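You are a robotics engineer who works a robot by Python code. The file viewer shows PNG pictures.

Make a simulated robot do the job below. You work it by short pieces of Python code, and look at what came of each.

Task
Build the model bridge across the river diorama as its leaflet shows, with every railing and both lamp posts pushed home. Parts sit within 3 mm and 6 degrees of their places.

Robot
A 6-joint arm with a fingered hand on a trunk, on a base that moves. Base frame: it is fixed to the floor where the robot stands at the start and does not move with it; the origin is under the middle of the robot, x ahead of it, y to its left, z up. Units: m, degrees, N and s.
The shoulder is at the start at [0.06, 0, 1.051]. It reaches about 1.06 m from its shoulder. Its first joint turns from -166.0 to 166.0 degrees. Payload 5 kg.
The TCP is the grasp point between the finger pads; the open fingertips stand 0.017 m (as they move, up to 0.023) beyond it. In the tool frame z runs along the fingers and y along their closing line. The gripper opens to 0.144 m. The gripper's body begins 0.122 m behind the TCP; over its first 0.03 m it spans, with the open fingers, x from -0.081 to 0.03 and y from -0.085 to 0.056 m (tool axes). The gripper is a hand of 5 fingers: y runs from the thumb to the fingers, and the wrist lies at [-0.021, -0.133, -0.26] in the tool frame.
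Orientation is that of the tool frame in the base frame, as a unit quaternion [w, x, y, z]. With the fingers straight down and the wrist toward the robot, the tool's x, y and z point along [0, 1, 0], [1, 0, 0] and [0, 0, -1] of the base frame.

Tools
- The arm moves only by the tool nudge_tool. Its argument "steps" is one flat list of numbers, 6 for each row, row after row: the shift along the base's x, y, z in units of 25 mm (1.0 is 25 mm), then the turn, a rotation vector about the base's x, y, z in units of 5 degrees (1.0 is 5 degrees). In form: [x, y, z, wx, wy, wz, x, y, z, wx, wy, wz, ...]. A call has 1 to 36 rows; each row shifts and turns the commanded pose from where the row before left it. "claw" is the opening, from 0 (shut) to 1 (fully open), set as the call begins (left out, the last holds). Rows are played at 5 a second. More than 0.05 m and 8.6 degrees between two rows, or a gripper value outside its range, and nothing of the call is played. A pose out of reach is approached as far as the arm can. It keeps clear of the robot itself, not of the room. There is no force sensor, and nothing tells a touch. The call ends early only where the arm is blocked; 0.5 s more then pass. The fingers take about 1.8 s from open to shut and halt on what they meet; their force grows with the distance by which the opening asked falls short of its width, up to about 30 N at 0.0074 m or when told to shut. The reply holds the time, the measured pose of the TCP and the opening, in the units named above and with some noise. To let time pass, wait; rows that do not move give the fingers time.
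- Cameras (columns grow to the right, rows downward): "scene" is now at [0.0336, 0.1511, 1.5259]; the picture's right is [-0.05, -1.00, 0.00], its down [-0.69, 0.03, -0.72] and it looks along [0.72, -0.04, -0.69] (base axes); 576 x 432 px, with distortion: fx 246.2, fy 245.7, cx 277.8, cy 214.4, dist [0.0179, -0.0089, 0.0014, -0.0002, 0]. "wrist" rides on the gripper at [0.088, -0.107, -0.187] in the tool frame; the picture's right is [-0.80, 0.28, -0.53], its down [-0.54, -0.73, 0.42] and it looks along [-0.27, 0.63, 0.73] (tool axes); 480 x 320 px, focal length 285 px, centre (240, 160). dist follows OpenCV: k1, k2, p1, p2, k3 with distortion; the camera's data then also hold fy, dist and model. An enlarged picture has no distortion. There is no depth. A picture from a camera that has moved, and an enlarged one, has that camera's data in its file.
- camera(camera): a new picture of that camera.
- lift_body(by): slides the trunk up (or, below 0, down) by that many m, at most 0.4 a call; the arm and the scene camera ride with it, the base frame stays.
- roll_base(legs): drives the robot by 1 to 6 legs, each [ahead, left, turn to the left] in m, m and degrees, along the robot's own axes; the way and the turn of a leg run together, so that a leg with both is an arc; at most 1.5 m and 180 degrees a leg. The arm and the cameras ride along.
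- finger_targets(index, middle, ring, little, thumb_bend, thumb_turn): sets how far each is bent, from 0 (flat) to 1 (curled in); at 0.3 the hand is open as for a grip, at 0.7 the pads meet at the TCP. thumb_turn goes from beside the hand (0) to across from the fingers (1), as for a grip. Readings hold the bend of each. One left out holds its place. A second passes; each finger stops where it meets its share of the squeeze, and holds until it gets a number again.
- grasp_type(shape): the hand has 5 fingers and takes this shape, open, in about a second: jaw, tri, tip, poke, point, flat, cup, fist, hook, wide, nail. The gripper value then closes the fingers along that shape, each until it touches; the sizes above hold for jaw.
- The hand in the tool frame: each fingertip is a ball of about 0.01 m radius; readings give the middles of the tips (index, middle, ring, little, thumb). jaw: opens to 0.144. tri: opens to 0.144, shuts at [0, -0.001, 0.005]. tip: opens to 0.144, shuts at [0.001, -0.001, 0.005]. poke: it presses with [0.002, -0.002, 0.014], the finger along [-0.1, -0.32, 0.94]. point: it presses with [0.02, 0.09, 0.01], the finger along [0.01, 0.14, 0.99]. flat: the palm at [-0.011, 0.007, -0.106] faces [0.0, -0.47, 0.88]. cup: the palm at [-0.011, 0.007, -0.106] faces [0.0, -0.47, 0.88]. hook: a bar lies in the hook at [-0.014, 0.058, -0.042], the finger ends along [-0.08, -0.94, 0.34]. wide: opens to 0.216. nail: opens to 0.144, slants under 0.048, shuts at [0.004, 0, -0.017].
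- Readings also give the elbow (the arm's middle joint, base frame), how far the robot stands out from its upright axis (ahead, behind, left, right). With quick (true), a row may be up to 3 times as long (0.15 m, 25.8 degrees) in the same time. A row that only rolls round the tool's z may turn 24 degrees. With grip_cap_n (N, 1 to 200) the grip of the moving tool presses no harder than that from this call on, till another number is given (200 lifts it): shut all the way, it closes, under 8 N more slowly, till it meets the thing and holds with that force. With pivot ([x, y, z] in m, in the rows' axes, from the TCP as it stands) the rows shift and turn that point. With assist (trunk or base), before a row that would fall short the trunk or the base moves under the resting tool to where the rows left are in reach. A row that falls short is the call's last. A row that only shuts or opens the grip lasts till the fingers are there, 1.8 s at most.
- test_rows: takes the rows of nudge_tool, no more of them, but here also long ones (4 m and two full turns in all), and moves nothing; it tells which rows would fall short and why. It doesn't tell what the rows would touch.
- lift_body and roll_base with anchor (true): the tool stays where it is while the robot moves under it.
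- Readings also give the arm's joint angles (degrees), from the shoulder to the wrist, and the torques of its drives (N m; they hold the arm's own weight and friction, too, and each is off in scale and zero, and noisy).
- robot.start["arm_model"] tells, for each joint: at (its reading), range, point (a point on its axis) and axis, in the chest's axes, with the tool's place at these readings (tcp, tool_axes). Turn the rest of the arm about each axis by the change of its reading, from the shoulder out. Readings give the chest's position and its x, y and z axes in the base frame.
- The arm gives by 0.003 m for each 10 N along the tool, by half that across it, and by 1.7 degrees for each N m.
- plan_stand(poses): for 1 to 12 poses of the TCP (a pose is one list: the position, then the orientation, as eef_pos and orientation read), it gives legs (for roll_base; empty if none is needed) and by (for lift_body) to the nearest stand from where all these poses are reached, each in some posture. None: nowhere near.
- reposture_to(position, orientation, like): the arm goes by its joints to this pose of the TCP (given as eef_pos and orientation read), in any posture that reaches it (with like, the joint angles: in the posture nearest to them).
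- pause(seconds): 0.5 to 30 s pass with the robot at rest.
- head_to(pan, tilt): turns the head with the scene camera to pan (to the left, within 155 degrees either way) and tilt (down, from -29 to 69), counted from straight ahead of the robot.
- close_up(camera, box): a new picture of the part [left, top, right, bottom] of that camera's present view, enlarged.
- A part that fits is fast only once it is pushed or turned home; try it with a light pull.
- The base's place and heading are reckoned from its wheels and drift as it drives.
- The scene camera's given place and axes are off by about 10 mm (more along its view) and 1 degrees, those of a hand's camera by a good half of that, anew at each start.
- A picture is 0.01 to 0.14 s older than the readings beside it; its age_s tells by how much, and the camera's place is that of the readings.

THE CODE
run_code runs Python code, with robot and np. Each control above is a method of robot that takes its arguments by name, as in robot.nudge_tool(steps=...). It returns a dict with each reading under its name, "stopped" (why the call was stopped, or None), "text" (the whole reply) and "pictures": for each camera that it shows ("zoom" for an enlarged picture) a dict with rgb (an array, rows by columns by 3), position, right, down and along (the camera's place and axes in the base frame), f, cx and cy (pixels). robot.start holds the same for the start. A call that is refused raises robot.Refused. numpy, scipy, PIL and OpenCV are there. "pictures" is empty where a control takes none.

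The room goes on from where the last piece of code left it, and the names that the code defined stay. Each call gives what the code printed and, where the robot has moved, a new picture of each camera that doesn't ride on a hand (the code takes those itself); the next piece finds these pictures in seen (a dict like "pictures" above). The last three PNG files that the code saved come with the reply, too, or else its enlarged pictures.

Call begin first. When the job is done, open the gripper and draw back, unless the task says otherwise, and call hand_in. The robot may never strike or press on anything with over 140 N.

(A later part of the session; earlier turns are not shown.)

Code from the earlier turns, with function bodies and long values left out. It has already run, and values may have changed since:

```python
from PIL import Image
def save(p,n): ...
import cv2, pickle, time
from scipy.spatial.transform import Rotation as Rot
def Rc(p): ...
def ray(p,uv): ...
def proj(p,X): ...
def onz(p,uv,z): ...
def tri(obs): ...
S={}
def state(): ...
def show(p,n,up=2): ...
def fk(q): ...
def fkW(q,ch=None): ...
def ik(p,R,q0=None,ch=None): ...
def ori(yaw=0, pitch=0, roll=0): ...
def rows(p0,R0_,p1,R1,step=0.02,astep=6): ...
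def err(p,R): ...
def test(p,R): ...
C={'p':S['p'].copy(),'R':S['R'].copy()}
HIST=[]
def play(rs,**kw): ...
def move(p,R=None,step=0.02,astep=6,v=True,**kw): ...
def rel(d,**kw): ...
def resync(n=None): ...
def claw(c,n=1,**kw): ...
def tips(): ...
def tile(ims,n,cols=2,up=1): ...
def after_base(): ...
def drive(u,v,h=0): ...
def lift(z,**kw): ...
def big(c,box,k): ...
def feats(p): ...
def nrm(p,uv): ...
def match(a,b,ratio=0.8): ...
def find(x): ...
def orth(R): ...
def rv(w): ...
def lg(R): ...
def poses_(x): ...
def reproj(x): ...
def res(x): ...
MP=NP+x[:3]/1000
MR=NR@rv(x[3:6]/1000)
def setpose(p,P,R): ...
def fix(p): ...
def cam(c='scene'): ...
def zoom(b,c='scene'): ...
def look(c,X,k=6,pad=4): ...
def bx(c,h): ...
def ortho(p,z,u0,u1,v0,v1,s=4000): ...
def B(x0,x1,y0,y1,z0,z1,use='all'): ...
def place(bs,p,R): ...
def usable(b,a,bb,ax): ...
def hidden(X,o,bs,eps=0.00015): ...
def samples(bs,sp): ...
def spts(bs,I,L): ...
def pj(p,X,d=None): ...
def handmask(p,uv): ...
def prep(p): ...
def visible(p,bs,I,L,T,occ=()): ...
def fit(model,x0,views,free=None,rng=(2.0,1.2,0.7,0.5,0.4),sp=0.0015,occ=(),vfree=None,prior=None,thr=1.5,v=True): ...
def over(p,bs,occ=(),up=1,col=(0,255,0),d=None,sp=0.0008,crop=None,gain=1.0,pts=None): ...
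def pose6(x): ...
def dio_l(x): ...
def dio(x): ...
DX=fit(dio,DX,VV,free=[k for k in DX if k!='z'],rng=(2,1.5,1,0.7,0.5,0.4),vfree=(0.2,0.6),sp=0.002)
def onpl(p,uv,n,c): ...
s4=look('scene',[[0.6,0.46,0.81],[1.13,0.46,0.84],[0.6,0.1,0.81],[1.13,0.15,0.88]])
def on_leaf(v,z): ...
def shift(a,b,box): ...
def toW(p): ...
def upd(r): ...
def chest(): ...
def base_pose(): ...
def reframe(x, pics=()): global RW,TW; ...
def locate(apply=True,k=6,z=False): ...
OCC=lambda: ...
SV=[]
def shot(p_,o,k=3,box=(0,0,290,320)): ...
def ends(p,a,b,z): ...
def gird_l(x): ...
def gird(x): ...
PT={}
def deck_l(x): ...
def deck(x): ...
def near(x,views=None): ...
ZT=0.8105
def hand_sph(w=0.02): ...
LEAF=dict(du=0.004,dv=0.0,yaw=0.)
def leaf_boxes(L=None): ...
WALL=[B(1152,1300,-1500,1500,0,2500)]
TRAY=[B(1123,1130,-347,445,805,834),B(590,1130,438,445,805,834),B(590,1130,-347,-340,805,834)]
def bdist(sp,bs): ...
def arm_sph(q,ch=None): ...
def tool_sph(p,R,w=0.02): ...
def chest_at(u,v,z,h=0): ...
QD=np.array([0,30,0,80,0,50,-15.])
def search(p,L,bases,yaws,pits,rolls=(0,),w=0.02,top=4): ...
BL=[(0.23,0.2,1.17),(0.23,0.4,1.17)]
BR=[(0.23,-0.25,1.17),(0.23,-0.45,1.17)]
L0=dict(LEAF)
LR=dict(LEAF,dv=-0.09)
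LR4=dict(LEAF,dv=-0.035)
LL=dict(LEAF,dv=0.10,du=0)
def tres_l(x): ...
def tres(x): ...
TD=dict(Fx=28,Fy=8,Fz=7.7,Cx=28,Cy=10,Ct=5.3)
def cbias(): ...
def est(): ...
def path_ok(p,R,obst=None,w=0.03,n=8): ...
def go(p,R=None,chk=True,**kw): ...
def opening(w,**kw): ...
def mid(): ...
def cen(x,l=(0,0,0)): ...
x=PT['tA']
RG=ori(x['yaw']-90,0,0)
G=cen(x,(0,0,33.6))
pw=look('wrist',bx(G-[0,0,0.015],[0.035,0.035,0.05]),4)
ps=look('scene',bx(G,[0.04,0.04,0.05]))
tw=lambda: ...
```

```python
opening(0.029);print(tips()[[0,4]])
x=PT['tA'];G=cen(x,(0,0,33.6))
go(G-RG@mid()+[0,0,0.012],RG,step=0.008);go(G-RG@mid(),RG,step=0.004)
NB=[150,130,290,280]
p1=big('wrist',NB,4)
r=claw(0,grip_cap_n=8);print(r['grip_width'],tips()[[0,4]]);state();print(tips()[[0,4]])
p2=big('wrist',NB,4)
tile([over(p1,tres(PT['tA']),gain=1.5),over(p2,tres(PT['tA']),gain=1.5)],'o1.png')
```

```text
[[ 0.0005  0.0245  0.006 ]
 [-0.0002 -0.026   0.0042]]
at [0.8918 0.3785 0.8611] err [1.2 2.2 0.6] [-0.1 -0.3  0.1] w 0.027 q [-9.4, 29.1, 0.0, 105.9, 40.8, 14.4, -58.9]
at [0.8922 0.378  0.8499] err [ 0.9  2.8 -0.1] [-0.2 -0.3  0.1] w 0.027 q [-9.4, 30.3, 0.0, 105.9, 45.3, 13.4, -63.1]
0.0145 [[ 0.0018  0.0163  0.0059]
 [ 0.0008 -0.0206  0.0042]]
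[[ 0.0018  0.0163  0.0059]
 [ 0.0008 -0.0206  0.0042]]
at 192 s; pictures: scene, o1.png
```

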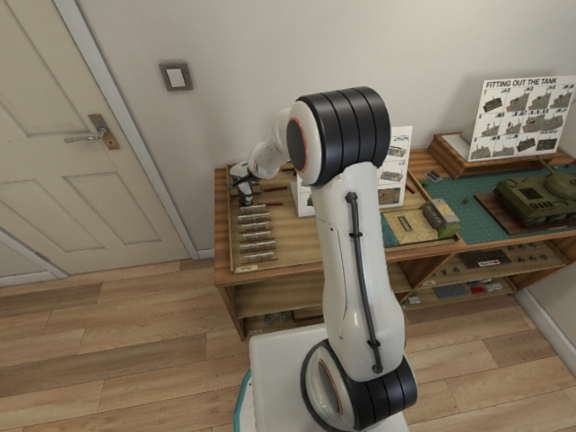

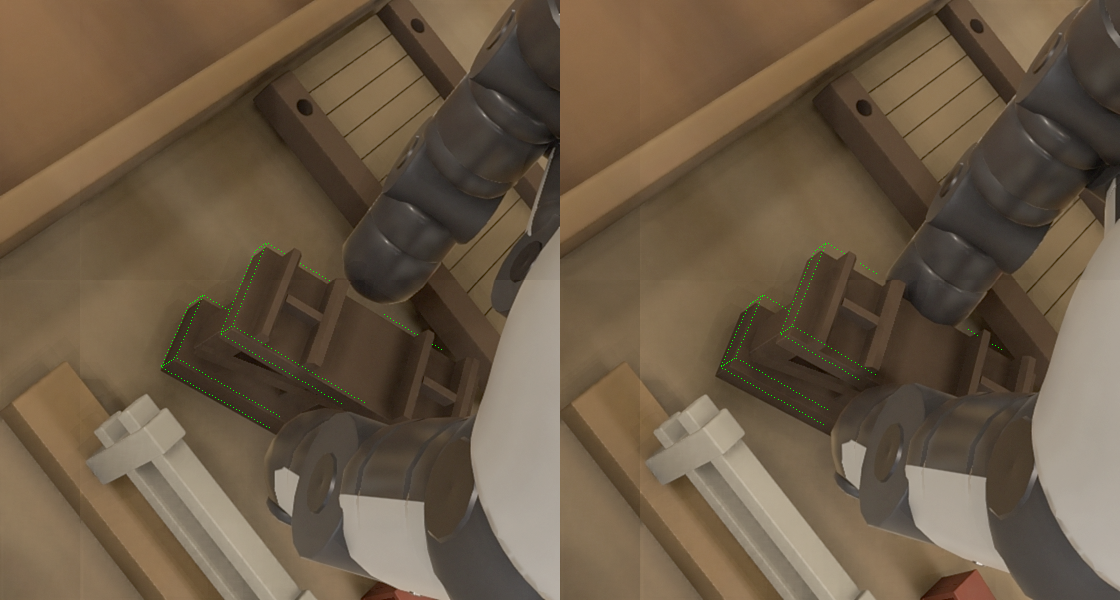

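```python
P6=['u','v','z','yaw','ry','rx']
def setp(x,p,R):
    e=Rot.from_matrix(R).as_euler('ZYX',degrees=True);y=dict(x);y.update(u=p[0]*1000,v=p[1]*1000,z=p[2]*1000,yaw=e[0],ry=e[1],rx=e[2]);return y
HELD={}
def hold(n,model,x,tp=None):
    pt,Rt=tp or est();p,R=pose6(x);HELD.update(n=n,model=model,x=dict(x),p=Rt.T@(p-pt),R=Rt.T@R)
def held_x(tp=None):
    pt,Rt=tp or est();return setp(HELD['x'],pt+Rt@HELD['p'],Rt@HELD['R'])
def corners(bs): return np.concatenate([bx([0,0,0],b['h'])@b['R'].T+b['c'] for b in bs])
def wlook(X,k=4,pad=8):
    s=cam('wrist');u=proj(s,X);a=u.min(0)-pad;b=u.max(0)+pad;b[0]=min(b[0],300 if a[0]<270 else 480);return big('wrist',[*a,*b],k)
def tool_of(pw,d=None):
    P=pw['position'];R=Rc(pw)
    if d is not None: R=rv(d[3:]/1000)@R;P=P+d[:3]/1000
    Rt=orth(R@MR.T);return P-Rt@MP,Rt
def inhand(rng=(2.5,1.8,1.2,0.8,0.5,0.4),scene=True,prior=None,gain=1.5,n='o1.png',thr=1.0):
    m=HELD['model'];pw=wlook(corners(m(held_x())));tp=tool_of(pw);x=held_x(tp);vs=[pw]
    if scene: vs.append(look('scene',corners(m(x))))
    x=fit(m,x,vs,free=P6,rng=rng,vfree=(0.3,1),thr=thr,prior=prior or dict(u=2,v=2,z=1.5,yaw=4,rx=4,ry=4),sp=0.001)
    hold(HELD['n'],m,x,tool_of(pw,fit.DV[0]));inhand.vs=vs
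    tile([over(p,m(x),gain=gain,d=d,crop=40,up=1 if i==0 else 2) for i,(p,d) in enumerate(zip(vs,fit.DV))],n);return x
hold('tA',tres,PT['tA'])
rel([0,0,10],step=0.004);rel([0,0,50],step=0.01)
x=inhand();print(HELD['p'],tips()[[0,4]])
```

```text
at [0.8919 0.3789 0.8599] err [ 1.2  1.9 -0.1] [-0.2 -0.3  0.1] w 0.0145 q [-9.4, 29.4, 0.0, 105.7, 41.3, 14.2, -59.3]
at [0.8923 0.378  0.9089] err [0.8 2.8 0.9] [-0.2 -0.3  0.2] w 0.0144 q [-9.3, 24.5, 0.0, 104.9, 26.5, 19.4, -46.8]
{'u': '890.43±0.58', 'v': '378.48±0.38', 'z': '868.76±0.84', 'yaw': '115.75±0.26', 'ry': '-0.87±0.21', 'rx': '0.62±0.26'} n 658 inl 0.69
[ 0.0008 -0.0015  0.0402] [[ 0.0018  0.0163  0.0059]
 [ 0.0002 -0.0203  0.0042]]
at 194 s; pictures: scene, o1.png
```

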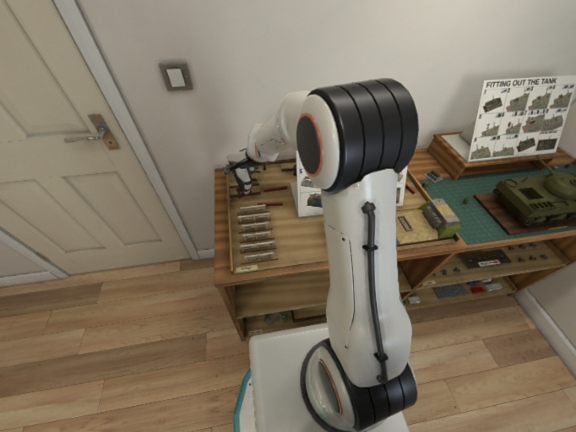

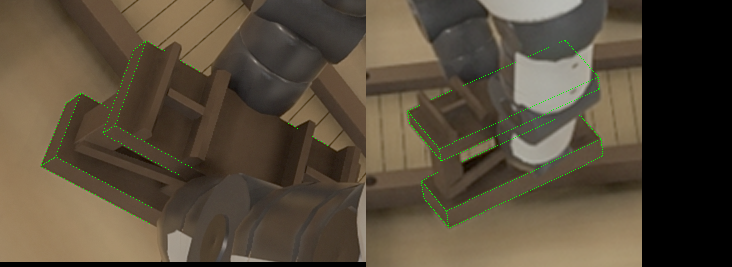

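```python
go([0.80,0.34,1.00],ori(15,0,0));go([0.68,0.20,1.15],ori(20,0,0))
drive(0.15,-0.16);lift(0.98)
upd(robot.head_to(pan=-12,tilt=50))
for o in (90,-90):
    for z_ in (0.873,0.95):
        q0=QD.copy();q0[4]=o*0.4;q0[6]=-15-o*1.2;print(o,ik(np.array([0.6887,-0.185,z_]),ori(o),q0))
go([0.66,-0.22,1.02],ori(55,0,0));go([0.6887,-0.185,0.96],ori(88,0,0))
x_=locate();show(over(locate.s,dio(DX)),'s.png',1)
```

```text
at [0.7995 0.3401 0.9996] err [1.5 2.1 0.9] [-0.1 -0.5  0.2] w 0.0144 q [-8.8, 2.3, 0.0, 119.8, 4.3, 24.9, -21.0]
at [0.6792 0.1996 1.1502] err [2.  2.6 0.4] [-0.1 -0.4  0.2] w 0.0129 q [15.7, -22.3, 0.0, 121.4, 9.6, 61.4, -62.9]
base [ 0.1502 -0.1606 -0.2038] None tcp [ 0.6302 -0.1793  1.1502]
chest [0.1793, -0.137, 0.9777] None tcp [ 0.6309 -0.182   1.0363]
90 (array([  17.1508,   18.3497,    0.    ,  101.2024,    9.3022,   90.9738, -148.2246]), np.float64(3.5468861810319953e-13))
90 (array([  17.153 ,   14.2763,    0.    ,   95.3651,    3.7401,  101.6266, -146.9208]), np.float64(2.2969882443531186e-13))
-90 (array([-13.7194,  10.5608,   0.    , 111.612 , -62.8011,  85.7049,  95.2717]), np.float64(3.410838582465759e-13))
-90 (array([-13.7154,   5.9814,   0.    , 105.7429, -65.6445,  96.5164,  84.4008]), np.float64(5.001970524610829e-12))
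at [ 0.6581 -0.2183  1.0184] err [ 1.9 -1.7  1.6] [0.2 0.2 0.1] w 0.0134 q [24.6, -3.3, 0.0, 106.4, 12.8, 87.0, -115.2]
at [ 0.69   -0.1849  0.9614] err [ 0.6 -1.9  0.2] [ 0.2 -0.1  0.1] w 0.0134 q [17.5, 13.3, 0.0, 95.2, 3.8, 101.9, -145.0]
{'u': '688.46±0.11', 'v': '-123.69±0.05', 'yaw': '-0.15±0.04'} n 850 inl 0.89
at 209 s; pictures: scene, s.png
```

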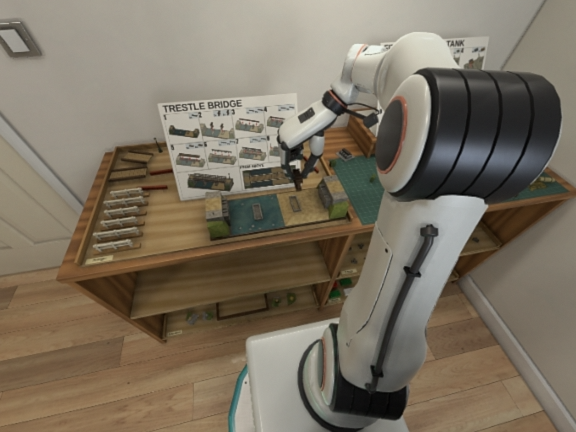

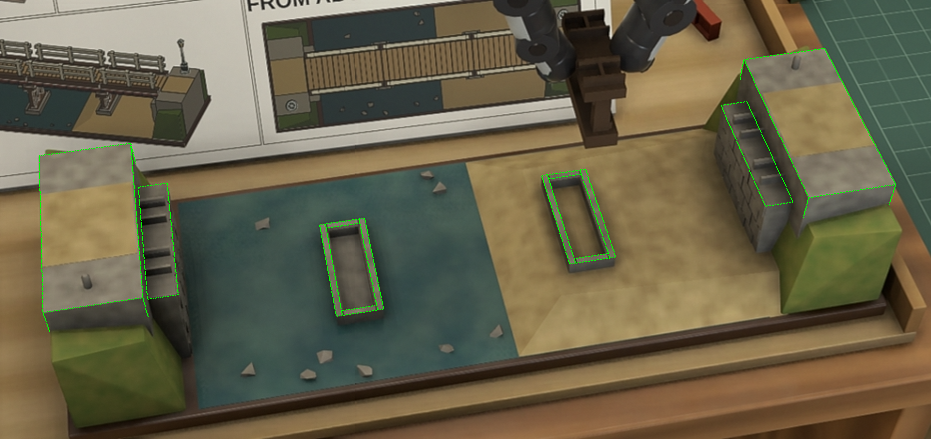

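```python
PLACED={}
def static(): return dio(DX)+[b for m,x in PLACED.values() for b in m(x)]
def measure(rng=(1.8,1.2,0.8,0.5,0.4),gain=1.5,n='o1.png',prior=None,thr=1.0,ext=0.02,k=4,x0=None,draw=True,v=True):
    m=HELD['model'];x=x0 or held_x();cs=corners(m(x));cs2=np.r_[cs+[ext,ext,0],cs-[ext,ext,0.01],cs+[ext,-ext,0],cs-[ext,-ext,0.01]]
    pw=wlook(cs2,k);ps=look('scene',np.r_[cs2,cs+[0,0.05,0],cs-[0,0.05,0]]);st=static()
    # cameras against the fixed things first
    fit(lambda y:st,{},[pw,ps],free=[],rng=(1.5,1,0.6,0.4),vfree=(0.5,1.2),occ=m(x),v=False,sp=0.0015);D=fit.DV.copy();q0=fit.q
    for p,d in zip((pw,ps),D): setpose(p,p['position']+d[:3]/1000,rv(d[3:]/1000)@Rc(p))
    if x0 is None: x=held_x(tool_of(pw))
    x=fit(lambda y:st+m(y),x,[pw,ps],free=P6,rng=rng,vfree=(0.25,0.6),thr=thr,prior=prior or dict(u=1.5,v=1.5,z=1.5,yaw=3,rx=3,ry=3),sp=0.001,v=v)
    for p,d in zip((pw,ps),fit.DV): setpose(p,p['position']+d[:3]/1000,rv(d[3:]/1000)@Rc(p))
    hold(HELD['n'],m,x,tool_of(pw));measure.vs=(pw,ps);measure.x=x;measure.c=(C['p'].copy(),C['R'].copy())
    if v: print('  cam corr',D[:,:3].round(1).tolist(),'q',round(q0,2),'inhand',(HELD['p']*1000).round(1),'tool vis-cmd',((tool_of(pw)[0]-C['p'])*1000).round(1))
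    if draw: tile([over(pw,st+m(x),gain=gain),over(ps,st+m(x),gain=gain,up=1.6)],n)
    return x
def cmd_for(tgt,x=None,c=None):
    if x is None: x,c=measure.x,measure.c
    p,R=pose6(x);p1,R1=pose6(tgt);dR=R1@R.T
    return p1+dR@(c[0]-p),dR@c[1]
def servo(tgt,dz=0,blind=False,**kw):
    t=dict(tgt,z=tgt['z']+dz)
    p,R=cmd_for(t,held_x(),(C['p'],C['R'])) if blind else cmd_for(t)
    ok,msg=path_ok(p,R)
    if not ok: raise RuntimeError(msg)
    r=move(p,R,**kw)
    if r['stopped']: raise RuntimeError('stopped')
def dev(x,t):
    return {k:round(float((x.get(k,0)-t.get(k,0)+180)%360-180 if k=='yaw' else x.get(k,0)-t.get(k,0)),2) for k in P6}
TG=dict(u=688.7,v=-122.9-62,z=810+23.3,yaw=180.,ry=0.,rx=0.)
x=inhand()
servo(TG,20,blind=True,step=0.01);x=measure();print(dev(x,TG))
servo(TG,11,step=0.004);x=measure();print(dev(x,TG))
```

```text
{'u': '689.23±0.42', 'v': '-185.68±0.42', 'z': '920.08±0.62', 'yaw': '-182.51±0.18', 'ry': '-0.63±0.18', 'rx': '0.67±0.18'} n 621 inl 0.84
at [ 0.6892 -0.1864  0.8913] err [1.1 0.2 3.2] [ 0.2 -0.2  0.1] w 0.0133 q [17.7, 17.1, 0.0, 100.2, 8.1, 94.2, -149.2]
{'u': '688.64±0.13', 'v': '-186.41±0.09', 'z': '851.43±0.15', 'yaw': '182.72±0.19', 'ry': '-0.32±0.19', 'rx': '0.37±0.17'} n 1785 inl 0.85
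  cam corr [[-0.2, 0.1, 0.0], [0.2, -0.1, -0.1]] q 0.89 inhand [ 0.4 -1.2 40.2] tool vis-cmd [-1.3  0.4 -2.9]
{'u': -0.06, 'v': -1.51, 'z': 18.13, 'yaw': 2.72, 'ry': -0.32, 'rx': 0.37}
at [ 0.6885 -0.1834  0.8855] err [ 1.5 -1.6  1.9] [-0.1  0.  -0.1] w 0.0133 q [18.3, 16.7, 0.0, 102.1, 10.7, 91.5, -148.1]
{'u': '688.88±0.14', 'v': '-185.60±0.10', 'z': '844.66±0.16', 'yaw': '-181.53±0.19', 'ry': '0.08±0.18', 'rx': '-0.20±0.18'} n 1775 inl 0.82
  cam corr [[0.2, -0.8, -0.2], [0.1, -0.1, -0.1]] q 0.86 inhand [ 0.7 -1.3 40. ] tool vis-cmd [-1.  -0.2 -2.7]
{'u': 0.18, 'v': -0.7, 'z': 11.36, 'yaw': -1.53, 'ry': 0.08, 'rx': -0.2}
at 212 s; pictures: scene, o1.png
```

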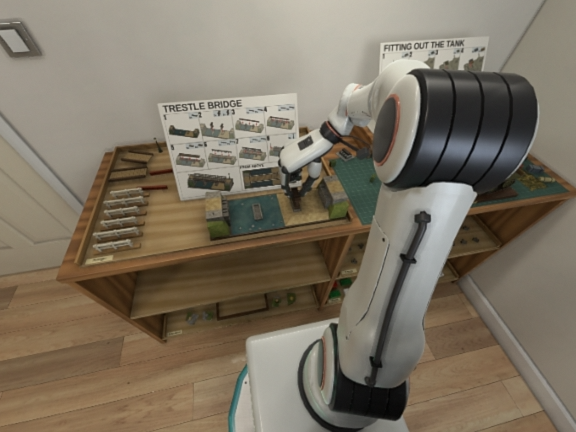

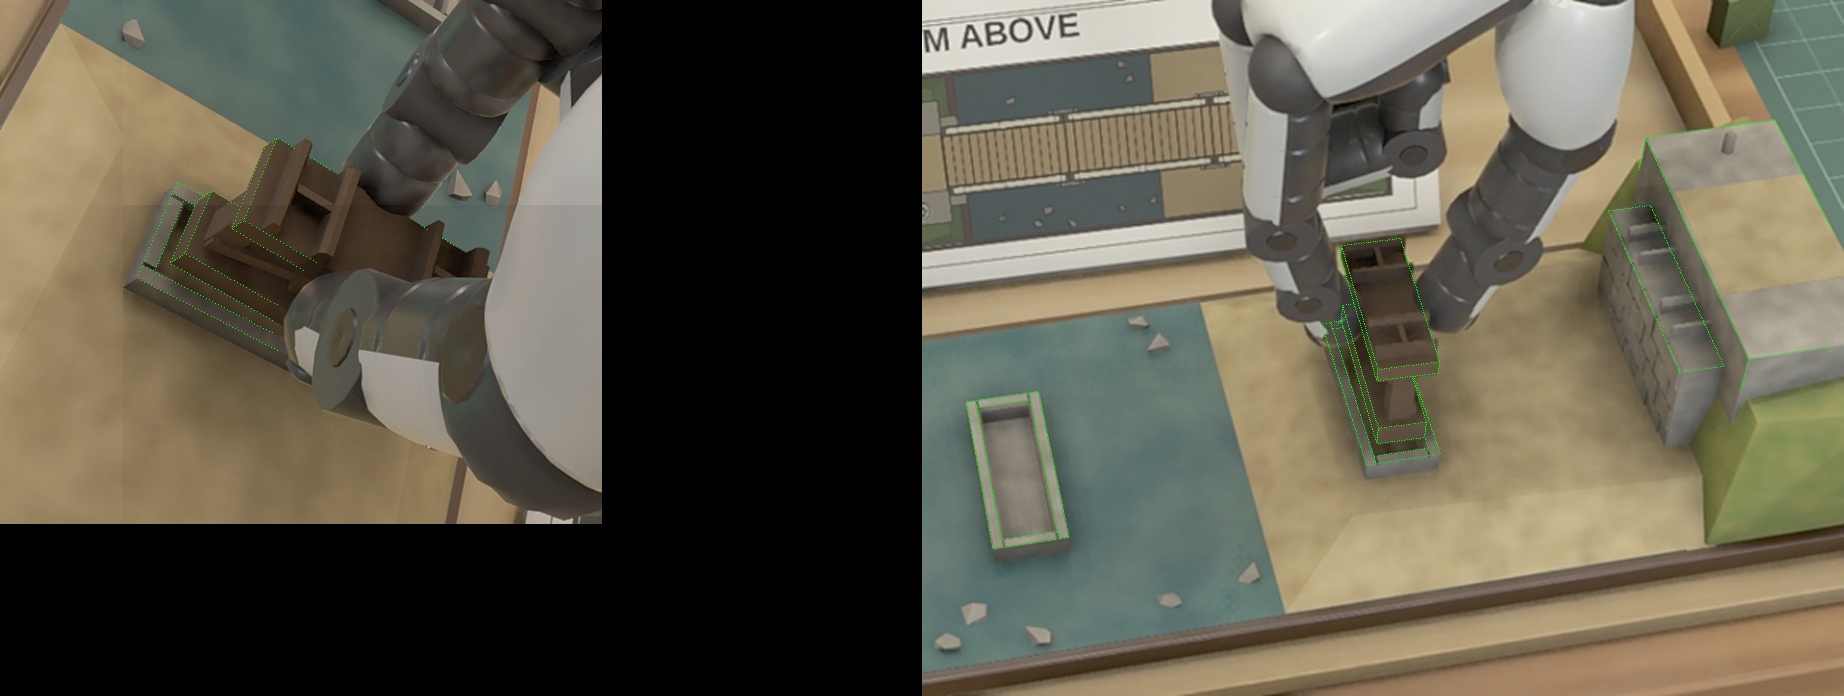

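```python
def tinfo(): t=tips();return (t[0]*1000).round(1).tolist(),(t[4]*1000).round(1).tolist(),Rot.from_matrix(HELD['R']).as_euler('xyz',degrees=True).round(1)
print(tinfo())
for i in range(2):
    state();x=measure(v=False);print(dev(x,TG),tinfo())
for i in range(2):
    servo(TG,10,step=0.004,v=False);x=measure(v=False);print(dev(x,TG),tinfo())
```

```text
([1.0, 16.2, 5.9], [1.1, -19.5, 4.2], array([-179. ,    0.6,   -0.4]))
{'u': 0.42, 'v': -0.42, 'z': 11.51, 'yaw': -1.52, 'ry': 0.21, 'rx': -0.21} ([1.0, 16.2, 5.9], [1.1, -19.5, 4.2], array([-179.1,    0.5,   -0.4]))
{'u': 0.39, 'v': -0.21, 'z': 11.54, 'yaw': -1.55, 'ry': 0.23, 'rx': -0.23} ([1.0, 16.2, 5.9], [1.1, -19.5, 4.2], array([-179.1,    0.5,   -0.3]))
{'u': 0.13, 'v': 0.12, 'z': 10.2, 'yaw': -0.13, 'ry': 0.04, 'rx': -0.01} ([1.0, 16.2, 5.9], [1.1, -19.5, 4.2], array([-179. ,    0.5,   -0.3]))
{'u': 0.05, 'v': -0.11, 'z': 10.24, 'yaw': -0.06, 'ry': -0.02, 'rx': -0.02} ([1.0, 16.2, 5.9], [1.1, -19.5, 4.2], array([-179.1,    0.6,   -0.3]))
at 214 s; pictures: scene, o1.png
```

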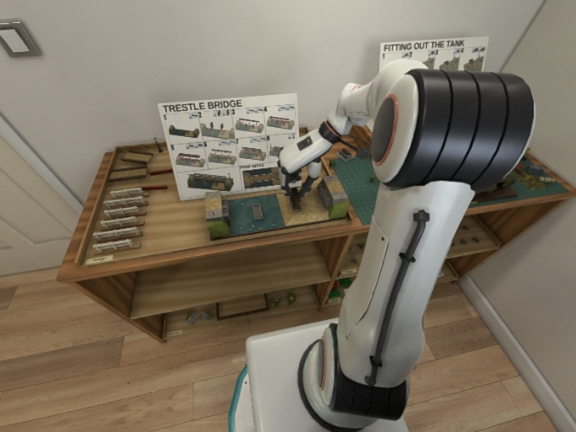

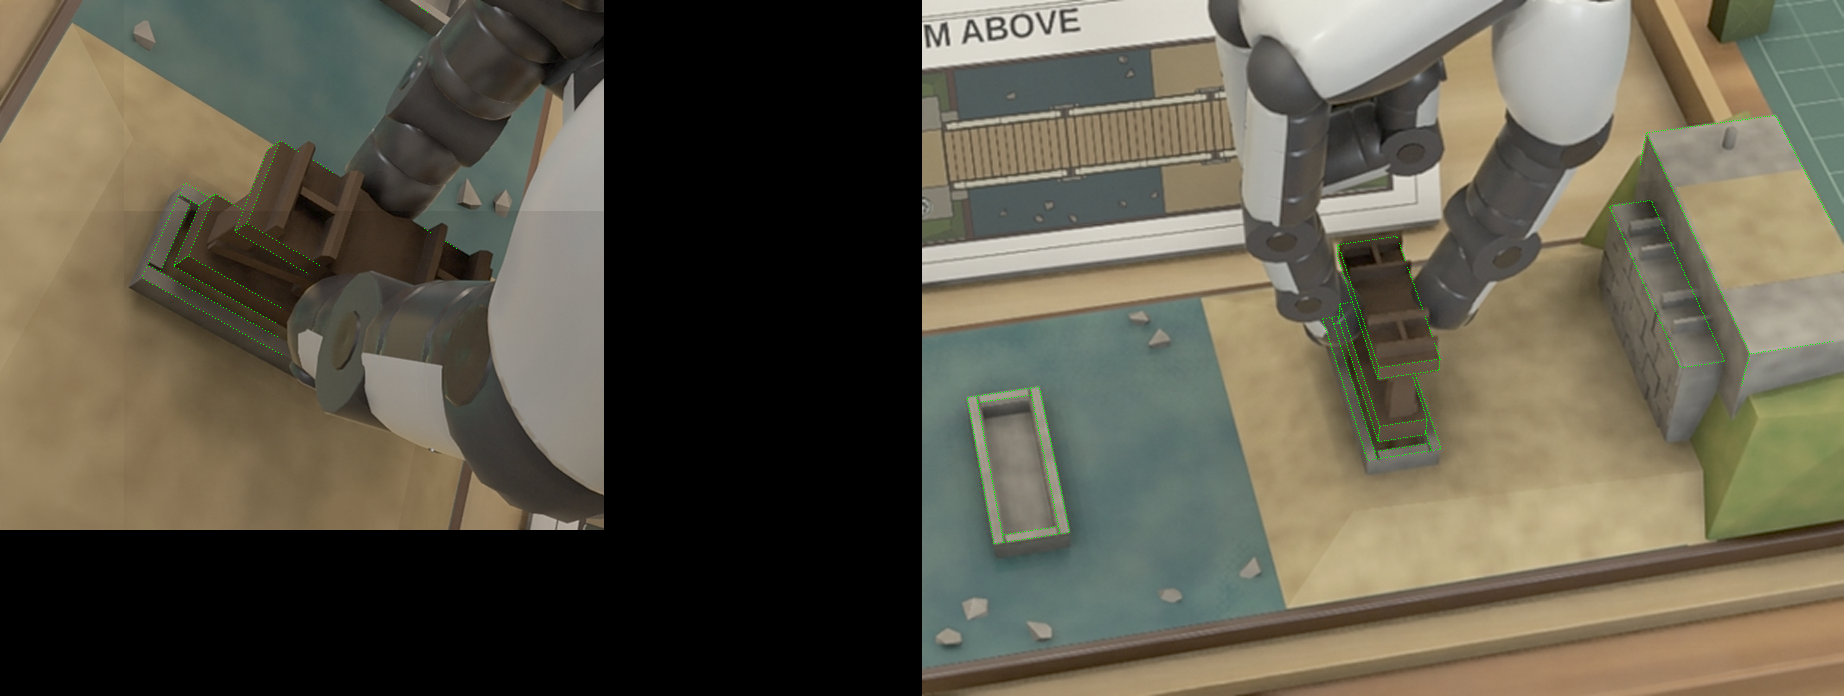

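```python
def fitsz(im,h):
    s=h/im.shape[0];return cv2.resize(im,None,fx=s,fy=s,interpolation=cv2.INTER_AREA if s<1 else cv2.INTER_CUBIC)
def row(ims,n,h=480,wmax=1400):
    ims=[i['rgb'] if isinstance(i,dict) else i for i in ims];T=np.concatenate([fitsz(i,h)[:h] if fitsz(i,h).shape[0]>=h else cv2.resize(i,(int(i.shape[1]*h/i.shape[0]),h)) for i in ims],1)
    if T.shape[1]>wmax: T=fitsz(T,int(h*wmax/T.shape[1]))
    Image.fromarray(T).save(n)
_tile=tile
def tile(ims,n,cols=2,up=1):
    if len(ims)<=cols: row(ims,n)
    else: _tile(ims,n,cols,up)
servo(TG,4,step=0.003,v=False);x=measure(v=False);print(dev(x,TG),tinfo())
servo(TG,0.0,step=0.002,v=False);x=measure(v=False);print(dev(x,TG),tinfo())
```

```text
{'u': -0.29, 'v': 0.25, 'z': 3.7, 'yaw': 0.08, 'ry': -0.23, 'rx': 0.33} ([1.0, 16.2, 5.9], [1.1, -19.5, 4.2], array([-178.7,    0.7,   -0.5]))
{'u': 0.07, 'v': -0.49, 'z': 0.37, 'yaw': 0.03, 'ry': -0.18, 'rx': -0.18} ([1.0, 16.2, 5.9], [1.1, -19.5, 4.2], array([-179.1,    0.8,   -0.4]))
at 215 s; pictures: scene, o1.png
```

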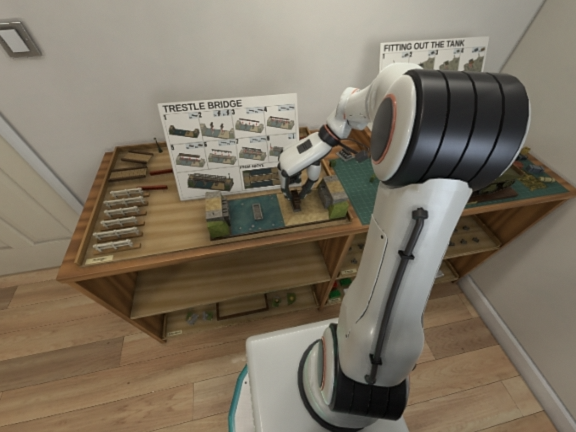

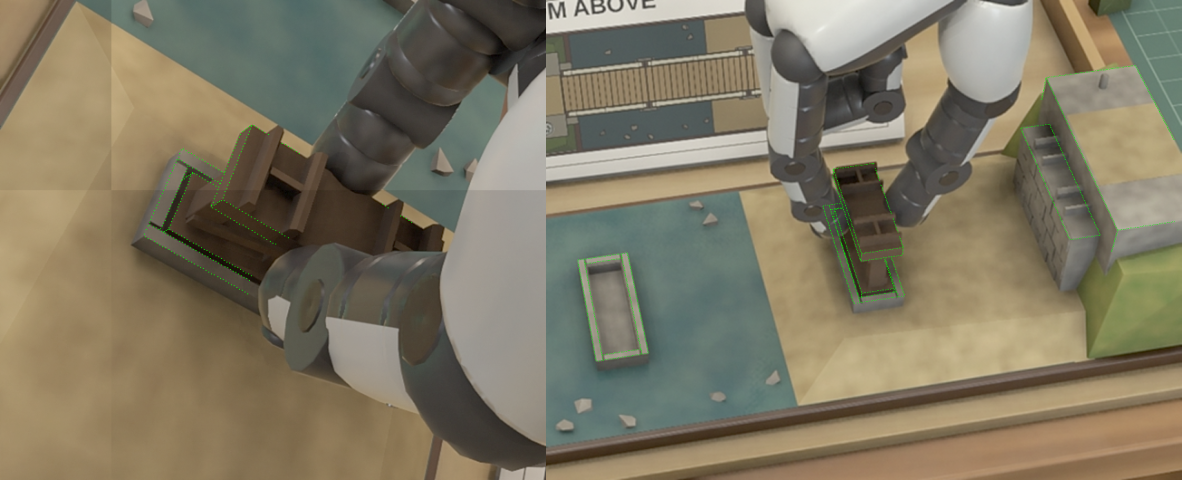

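```python
def check(n,model,x,rng=(1.5,1,0.7,0.5,0.4),ext=0.02,gain=1.5,fn='o1.png',free=P6,wrist=True):
    cs=corners(model(x));cs2=np.r_[cs+[ext,ext,0],cs-[ext,ext,0.01],cs+[ext,-ext,0],cs-[ext,-ext,0.01]]
    vs=([wlook(cs2,4)] if wrist else [])+[look('scene',np.r_[cs2,cs+[0,0.05,0],cs-[0,0.05,0]])];st=dio(DX)+[b for k,(m,y) in PLACED.items() if k!=n for b in m(y)]
    fit(lambda y:st,{},vs,free=[],rng=(1.5,1,0.6,0.4),vfree=(0.5,1.2),occ=model(x),v=False)
    for p,d in zip(vs,fit.DV): setpose(p,p['position']+d[:3]/1000,rv(d[3:]/1000)@Rc(p))
    x=fit(lambda y:st+model(y),dict(dict(rx=0.,ry=0.),**x),vs,free=free,rng=rng,vfree=(0.25,0.6),thr=1.0,prior=dict(u=1.5,v=1.5,z=1.5,yaw=3,rx=3,ry=3),sp=0.001,v=False)
    for p,d in zip(vs,fit.DV): setpose(p,p['position']+d[:3]/1000,rv(d[3:]/1000)@Rc(p))
    row([over(p,st+model(x),gain=gain,up=1 if p['cam']=='wrist' else 1.6) for p in vs],fn);check.vs=vs;return x
servo(TG,-0.8,step=0.002,v=False);x=measure(v=False);print(dev(x,TG),tinfo())
opening(0.032);print(tinfo())
rel([0,0,12],step=0.004,v=False);rel([0,0,25],step=0.01,v=False)
x=check('tA',tres,x);print(dev(x,TG));PLACED['tA']=(tres,x)
```

```text
{'u': -2.02, 'v': 0.09, 'z': -0.84, 'yaw': 0.79, 'ry': -2.81, 'rx': 0.03} ([1.0, 16.2, 5.9], [0.0, -20.0, 4.1], array([-179. ,    3.5,   -1.2]))
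([0.1, 27.1, 6.1], [0.3, -27.6, 3.8], array([-179. ,    3.5,   -1.2]))
{'u': -2.16, 'v': 0.19, 'z': -0.72, 'yaw': 1.29, 'ry': -3.05, 'rx': 0.05}
at 220 s; pictures: scene, o1.png
```

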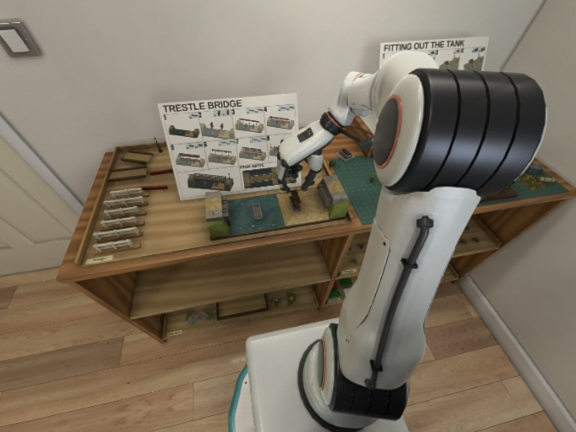

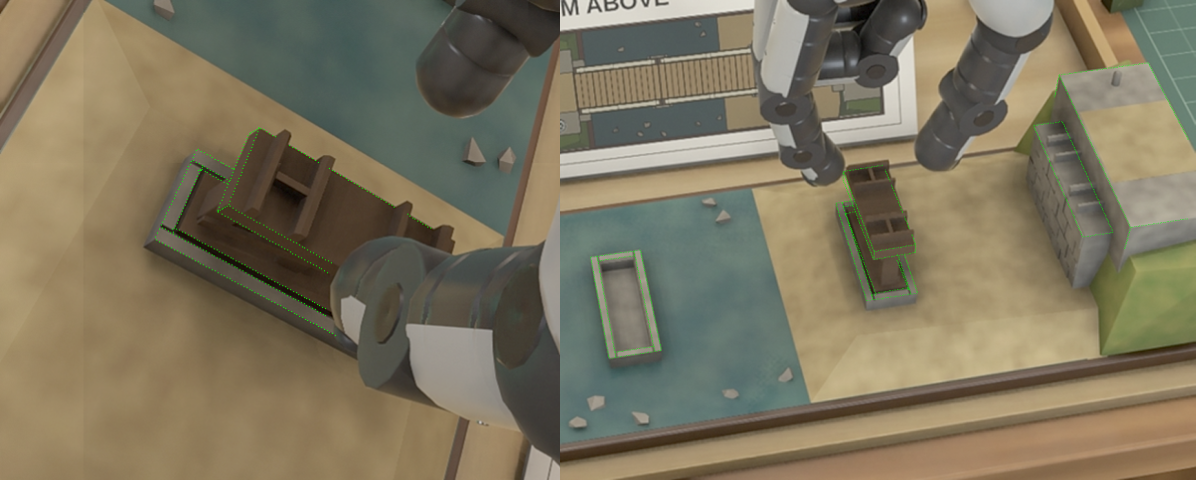

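```python
opening(0.015)
vs=[]
for p_,o in [([0.73,-0.15,0.96],(88,0,0)),([0.70,-0.24,0.96],(10,0,0))]:
    go(p_,ori(*o),v=False);vs.append(wlook(bx([0.6887,-0.185,0.85],[0.045,0.03,0.03]),5))
vs.append(look('scene',bx([0.6887,-0.185,0.85],[0.045,0.05,0.03])))
st=dio(DX);x=dict(PT['tA'],**TG)
x=fit(lambda y:st+tres(y),x,vs,free=P6,rng=(1.5,1,0.7,0.5,0.4),vfree=(0.5,1.2),thr=1.0,prior=dict(u=1.5,v=1.5,z=1.5,yaw=3,rx=3,ry=3),sp=0.001);print(dev(x,TG))
row([over(p,st+tres(x),gain=1.8,d=d,up=1.5) for p,d in zip(vs[:2],fit.DV)],'o1.png',600)
```

```text
{'u': '688.32±0.09', 'v': '-185.01±0.06', 'z': '833.64±0.15', 'yaw': '179.96±0.08', 'ry': '-0.02±0.14', 'rx': '-0.07±0.10'} n 2459 inl 0.9
{'u': -0.38, 'v': -0.11, 'z': 0.34, 'yaw': -0.04, 'ry': -0.02, 'rx': -0.07}
at 226 s; pictures: scene, o1.png
```

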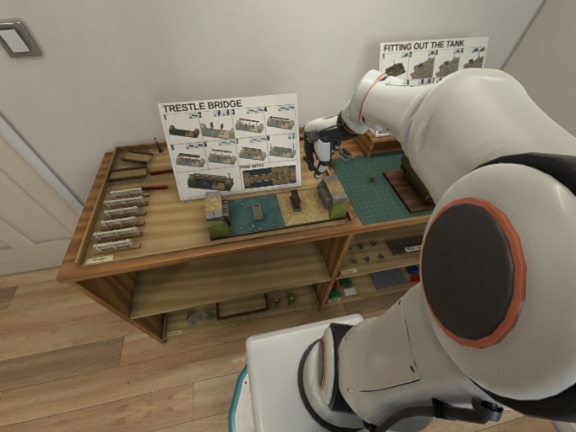

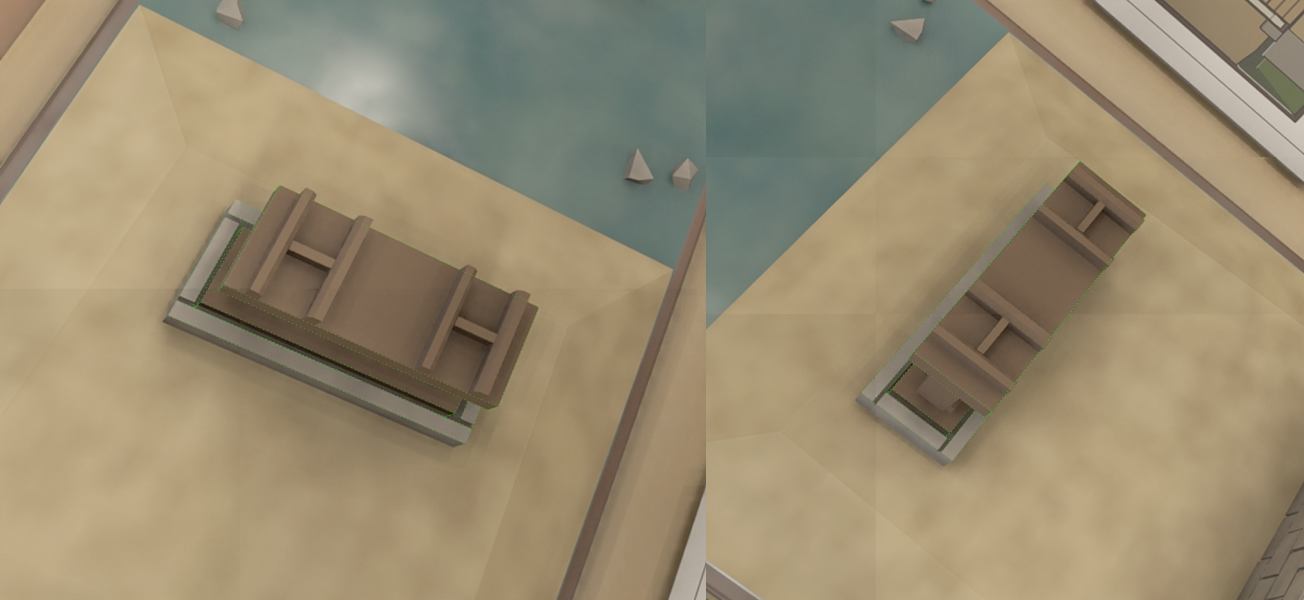

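```python
PLACED['tA']=(tres,x);PT['tA']=x
LAMP={'l1':np.array([1.0937,0.2775]),'l2':np.array([1.0516,-0.0253])}
def obstacles():
    o=leaf_boxes()+WALL+TRAY
    for u,v in LAMP.values(): o=o+[B(u*1000-8,u*1000+8,v*1000-8,v*1000+8,810,878)]
    return o
def path_ok(p,R,obst=None,w=None,n=8):
    w=S['r']['grip_width'] if w is None else w
    q=np.array(S['r']['joint angles']);obst=obst or obstacles();dm=9;w_=lg(R@C['R'].T);j6=99
    for t in np.linspace(0,1,n+1)[1:]:
        pp=C['p']*(1-t)+np.array(p)*t;RR=rv(w_*t)@C['R'];q2,e=ik(pp,RR,q)
        if e>1 or np.abs(q2-q).max()>60: return False,f'IK fails at {t:.2f} q={q2.round(0)} e={e:.1f}'
        q=q2;j6=min(j6,abs(q[5]));dm=min(dm,bdist(tool_sph(pp,RR,w),obst),bdist(arm_sph(q),obst))
    return dm>MINCL and j6>6,f'clear {dm*1000:.0f} mm, min|J6| {j6:.0f}, q={q.round(0)}'
MINCL=0.004
go([0.66,-0.16,1.00],ori(0,0,0),v=False)
lift(1.17);drive(0.235,0.22);upd(robot.head_to(pan=-12,tilt=48))
go([0.72,0.18,1.2],ori(-10,0,0));x_=locate()
x=PT['tB'];RG=ori(x['yaw']-90,0,-24);G=cen(x,(0,0,47.2))
opening(0.031)
go([0.90,0.28,1.05],ori(-39,0,-15));print(path_ok(G+[0,0.04,0.06],RG));go(G+[0,0.04,0.06],RG)
go(G-RG@mid()+[0,0,0.028],RG,step=0.01)
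pw=wlook(bx(G-[0,0,0.02],[0.035,0.035,0.045]),4)
PT['tB']=fit(tres,PT['tB'],[pw],free=['u','v','yaw'],rng=(2,1.2,0.7,0.5),thr=1.0)
row([over(pw,tres(PT['tB']),gain=1.5,pts=tw()),look('scene',bx([0.98,0.2,0.95],[0.1,0.15,0.15]),4)],'o1.png');print(path_ok(G,RG))
```

```text
chest [0.1799, -0.1356, 1.1716] None tcp [ 0.6616 -0.1594  1.1915]
base [ 0.2368  0.2188 -0.2905] None tcp [0.7468 0.2188 1.1918]
at [0.7206 0.18   1.2   ] err [-0.6  0.   0. ] [ 0.3  0.  -0. ] w 0.0143 q [7.0, -25.9, 0.0, 127.6, -15.1, 48.0, -8.6]
{'u': '690.24±0.16', 'v': '-120.42±0.07', 'yaw': '0.02±0.06'} n 805 inl 0.65
at [0.9013 0.2799 1.0492] err [-1.9  0.5  0.3] [ 0.2  0.2 -0.2] w 0.0294 q [-19.3, 24.8, 0.0, 94.8, -65.2, 69.7, 57.7]
(np.False_, 'clear -12 mm, min|J6| 68, q=[ -9.  55.   0.  65. -70.  70.  48.]')
Traceback (most recent call last):
  File "code42", line 22, in <module>
    go([0.90,0.28,1.05],ori(-39,0,-15));print(path_ok(G+[0,0.04,0.06],RG));go(G+[0,0.04,0.06],RG)
                                                                           ~~^^^^^^^^^^^^^^^^^^^^
  File "code33", line 24, in go
    if not ok: raise RuntimeError('path: '+msg)
               ^^^^^^^^^^^^^^^^^^^^^^^^^^^^^^^^
RuntimeError: path: clear -12 mm, min|J6| 68, q=[ -9.  55.   0.  65. -70.  70.  48.]
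at 240 s; pictures: scene, 627_zoom.png, 628_zoom.png
```

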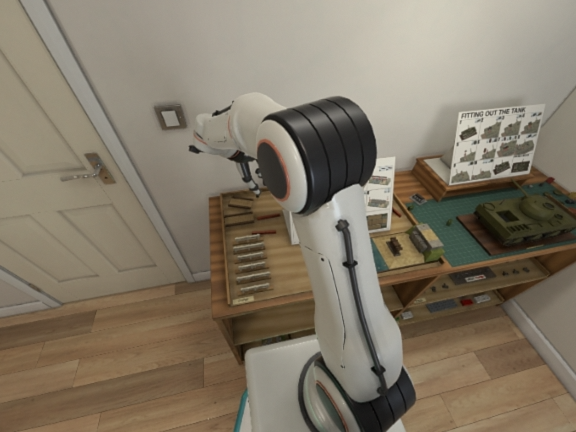

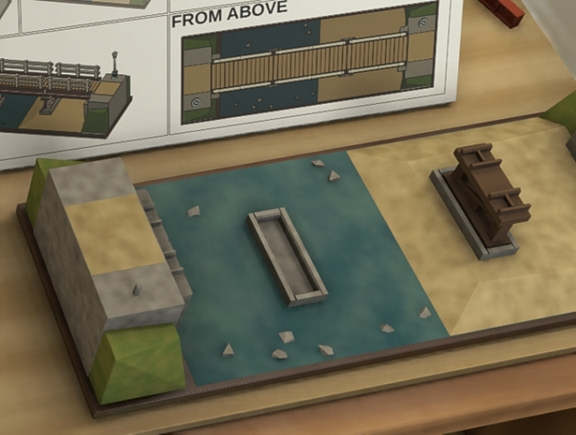

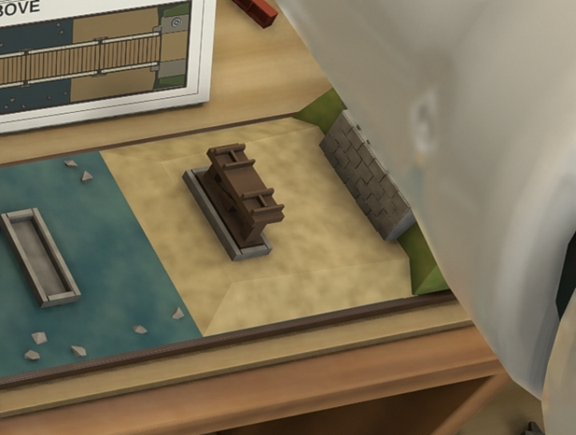

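```python
for p_ in ([1.02,0.29,0.96],G+[0,0.05,0.045],G-RG@mid()+[0,0,0.026]):
    print(path_ok(p_,RG));go(p_,RG,step=0.012)
pw=wlook(bx(G-[0,0,0.02],[0.035,0.035,0.045]),4)
PT['tB']=fit(tres,PT['tB'],[pw],free=['u','v','yaw'],rng=(2,1.2,0.7,0.5),thr=1.0)
row([over(pw,tres(PT['tB']),gain=1.5,pts=tw()),look('scene',bx([0.98,0.2,0.95],[0.1,0.15,0.15]),4)],'o1.png');print(path_ok(G,RG))
```

```text
(np.True_, 'clear 34 mm, min|J6| 71, q=[-19.  57.   0.  56. -70.  84.  43.]')
at [1.0203 0.2909 0.9591] err [-1.4 -0.5  0.7] [0.3 0.1 0.1] w 0.0294 q [-18.7, 56.8, 0.0, 56.3, -70.5, 83.8, 43.1]
(np.True_, 'clear 45 mm, min|J6| 69, q=[-10.  57.   0.  65. -70.  69.  49.]')
at [1.0243 0.181  0.9043] err [-1.7  0.3 -1.6] [0.2 0.1 0.1] w 0.0294 q [-9.9, 56.7, 0.0, 64.6, -70.0, 69.7, 49.2]
(np.True_, 'clear 26 mm, min|J6| 65, q=[ -6.  57.   0.  66. -70.  65.  50.]')
at [1.0255 0.1316 0.8871] err [-1.4  0.8  0.7] [0.2 0.1 0.2] w 0.0294 q [-5.9, 57.3, 0.0, 66.1, -70.3, 65.0, 50.1]
{'u': '1023.71±0.07', 'v': '130.83±0.08', 'yaw': '51.00±0.16'} n 248 inl 0.79
(np.True_, 'clear 26 mm, min|J6| 63, q=[ -6.  60.   0.  66. -71.  63.  53.]')
at 249 s; pictures: scene, o1.png
```

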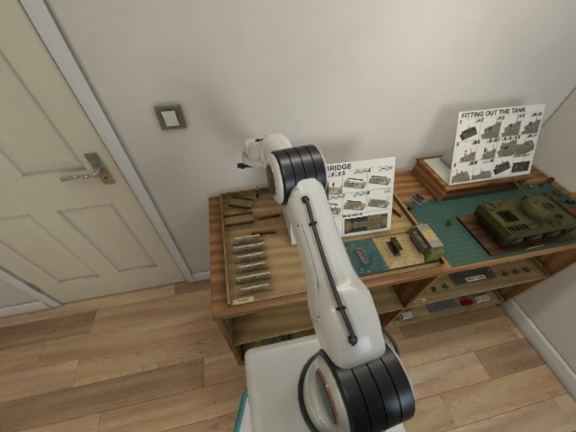

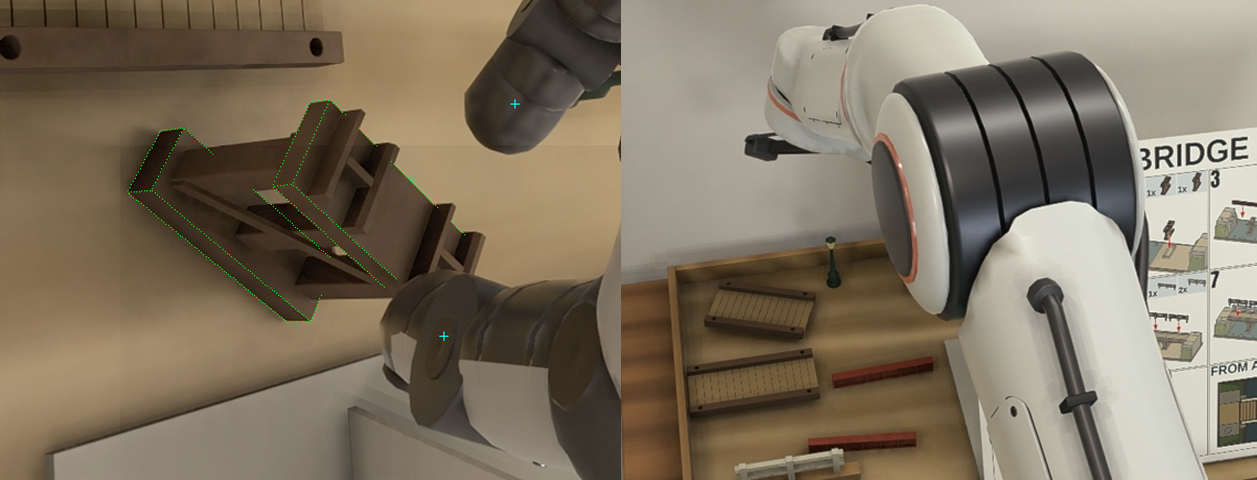

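```python
MID=np.array([0.001,-0.0015,0.005])
x=PT['tB'];RG=ori(x['yaw']-90,0,-24);G=cen(x,(0,0,47.3))
go(G-RG@MID+[0,0,0.010],RG,step=0.006,v=False);go(G-RG@MID,RG,step=0.004)
r=claw(0,grip_cap_n=8);hold('tB',tres,PT['tB']);print(r['grip_width'],tinfo())
rel([0,0,8],step=0.004,v=False);rel([0,10,30],step=0.008,v=False)
x=inhand(scene=False);print(HELD['p'],tinfo())
```

```text
at [1.0256 0.1303 0.8619] err [-1.2  0.7  0.9] [ 0.   0.  -0.1] w 0.0294 q [-5.7, 59.5, 0.0, 65.9, -70.9, 63.1, 52.3]
0.0176 ([0.5, 16.4, 4.8], [-0.3, -18.9, 3.0], array([180.,  24.,   0.]))
{'u': '1023.91±0.40', 'v': '141.45±0.56', 'z': '848.39±0.59', 'yaw': '51.44±0.17', 'ry': '-0.19±0.18', 'rx': '2.26±0.20'} n 308 inl 0.78
[ 0.0205 -0.0019  0.0479] ([0.5, 16.4, 4.8], [-0.3, -18.9, 3.0], array([-177.9,   24.2,   -0.4]))
at 254 s; pictures: scene, o1.png
```

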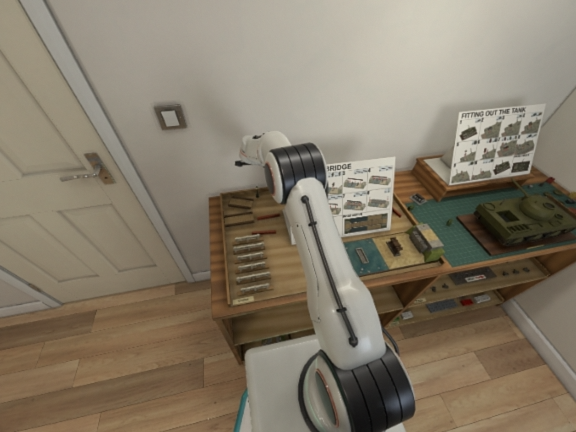

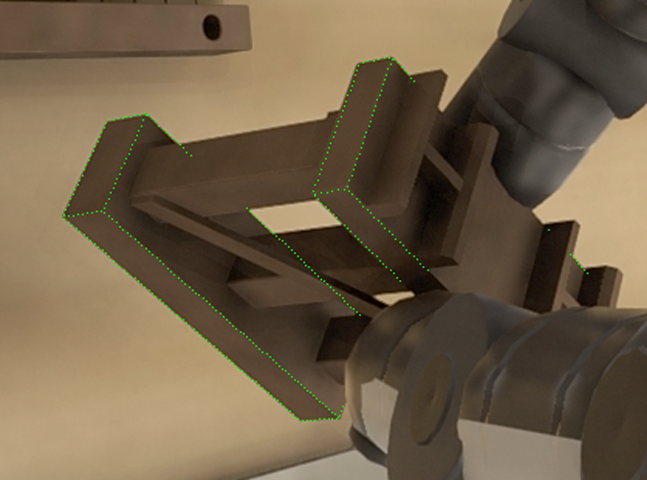

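```python
go([1.02,0.20,0.93],RG,step=0.012,v=False);go([1.01,0.29,0.99],RG,v=False);go([0.88,0.28,1.07],ori(-30,0,-20),v=False);go([0.73,0.20,1.19],ori(10,0,-20))
drive(0.15,-0.08);lift(0.98)
TG=dict(u=688.7,v=-122.9+62,z=810+10.0,yaw=180.,ry=0.,rx=0.)
p_,R_=cmd_for(TG,held_x(),(C['p'],C['R']));q0=QD.copy();q0[4]=0;q0[6]=-130;print(p_,ik(p_,R_,q0),ik(p_+[0,0,0.09],R_,q0))
go([0.68,-0.08,1.0],ori(55,0,-24));servo(TG,80,blind=True)
upd(robot.head_to(pan=-8,tilt=50));x_=locate()
x=inhand()
```

```text
at [0.7289 0.2    1.1905] err [-0.4  0.1  0.2] [-0.1 -0.1  0. ] w 0.0176 q [-5.5, -25.1, 0.0, 129.5, -32.2, 44.1, -10.9]
base [ 0.1514 -0.082  -0.3508] None tcp [ 0.6464 -0.0987  1.19  ]
chest [0.1669, -0.0547, 0.9816] None tcp [ 0.6461 -0.0984  0.9996]
[ 0.6878 -0.061   0.8721] (array([  17.0342,    3.1096,    0.    ,  124.6345,   36.9533,   67.8787, -166.9954]), np.float64(2.66571659757117e-13)) (array([  17.0382,   -3.555 ,    0.    ,  118.0644,   27.9165,   77.7914, -158.4303]), np.float64(2.2256030342302444e-13))
at [ 0.6801 -0.0811  1.0008] err [-0.1  1.1 -0.8] [-0.1  0.1  0.1] w 0.0176 q [9.9, -19.0, 0.0, 125.7, 24.3, 49.8, -107.4]
at [ 0.6872 -0.0622  0.9521] err [-0.   2.1 -0.7] [ 0.1 -0.3 -0.1] w 0.0176 q [16.9, -3.1, 0.0, 118.7, 28.3, 76.9, -158.9]
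{'u': '688.75±0.11', 'v': '-124.90±0.05', 'yaw': '0.01±0.04'} n 810 inl 0.88
{'u': '687.61±0.46', 'v': '-60.48±0.39', 'z': '899.18±0.48', 'yaw': '-180.20±0.14', 'ry': '0.47±0.15', 'rx': '0.28±0.13'} n 748 inl 0.77
at 273 s; pictures: scene, o1.png
```

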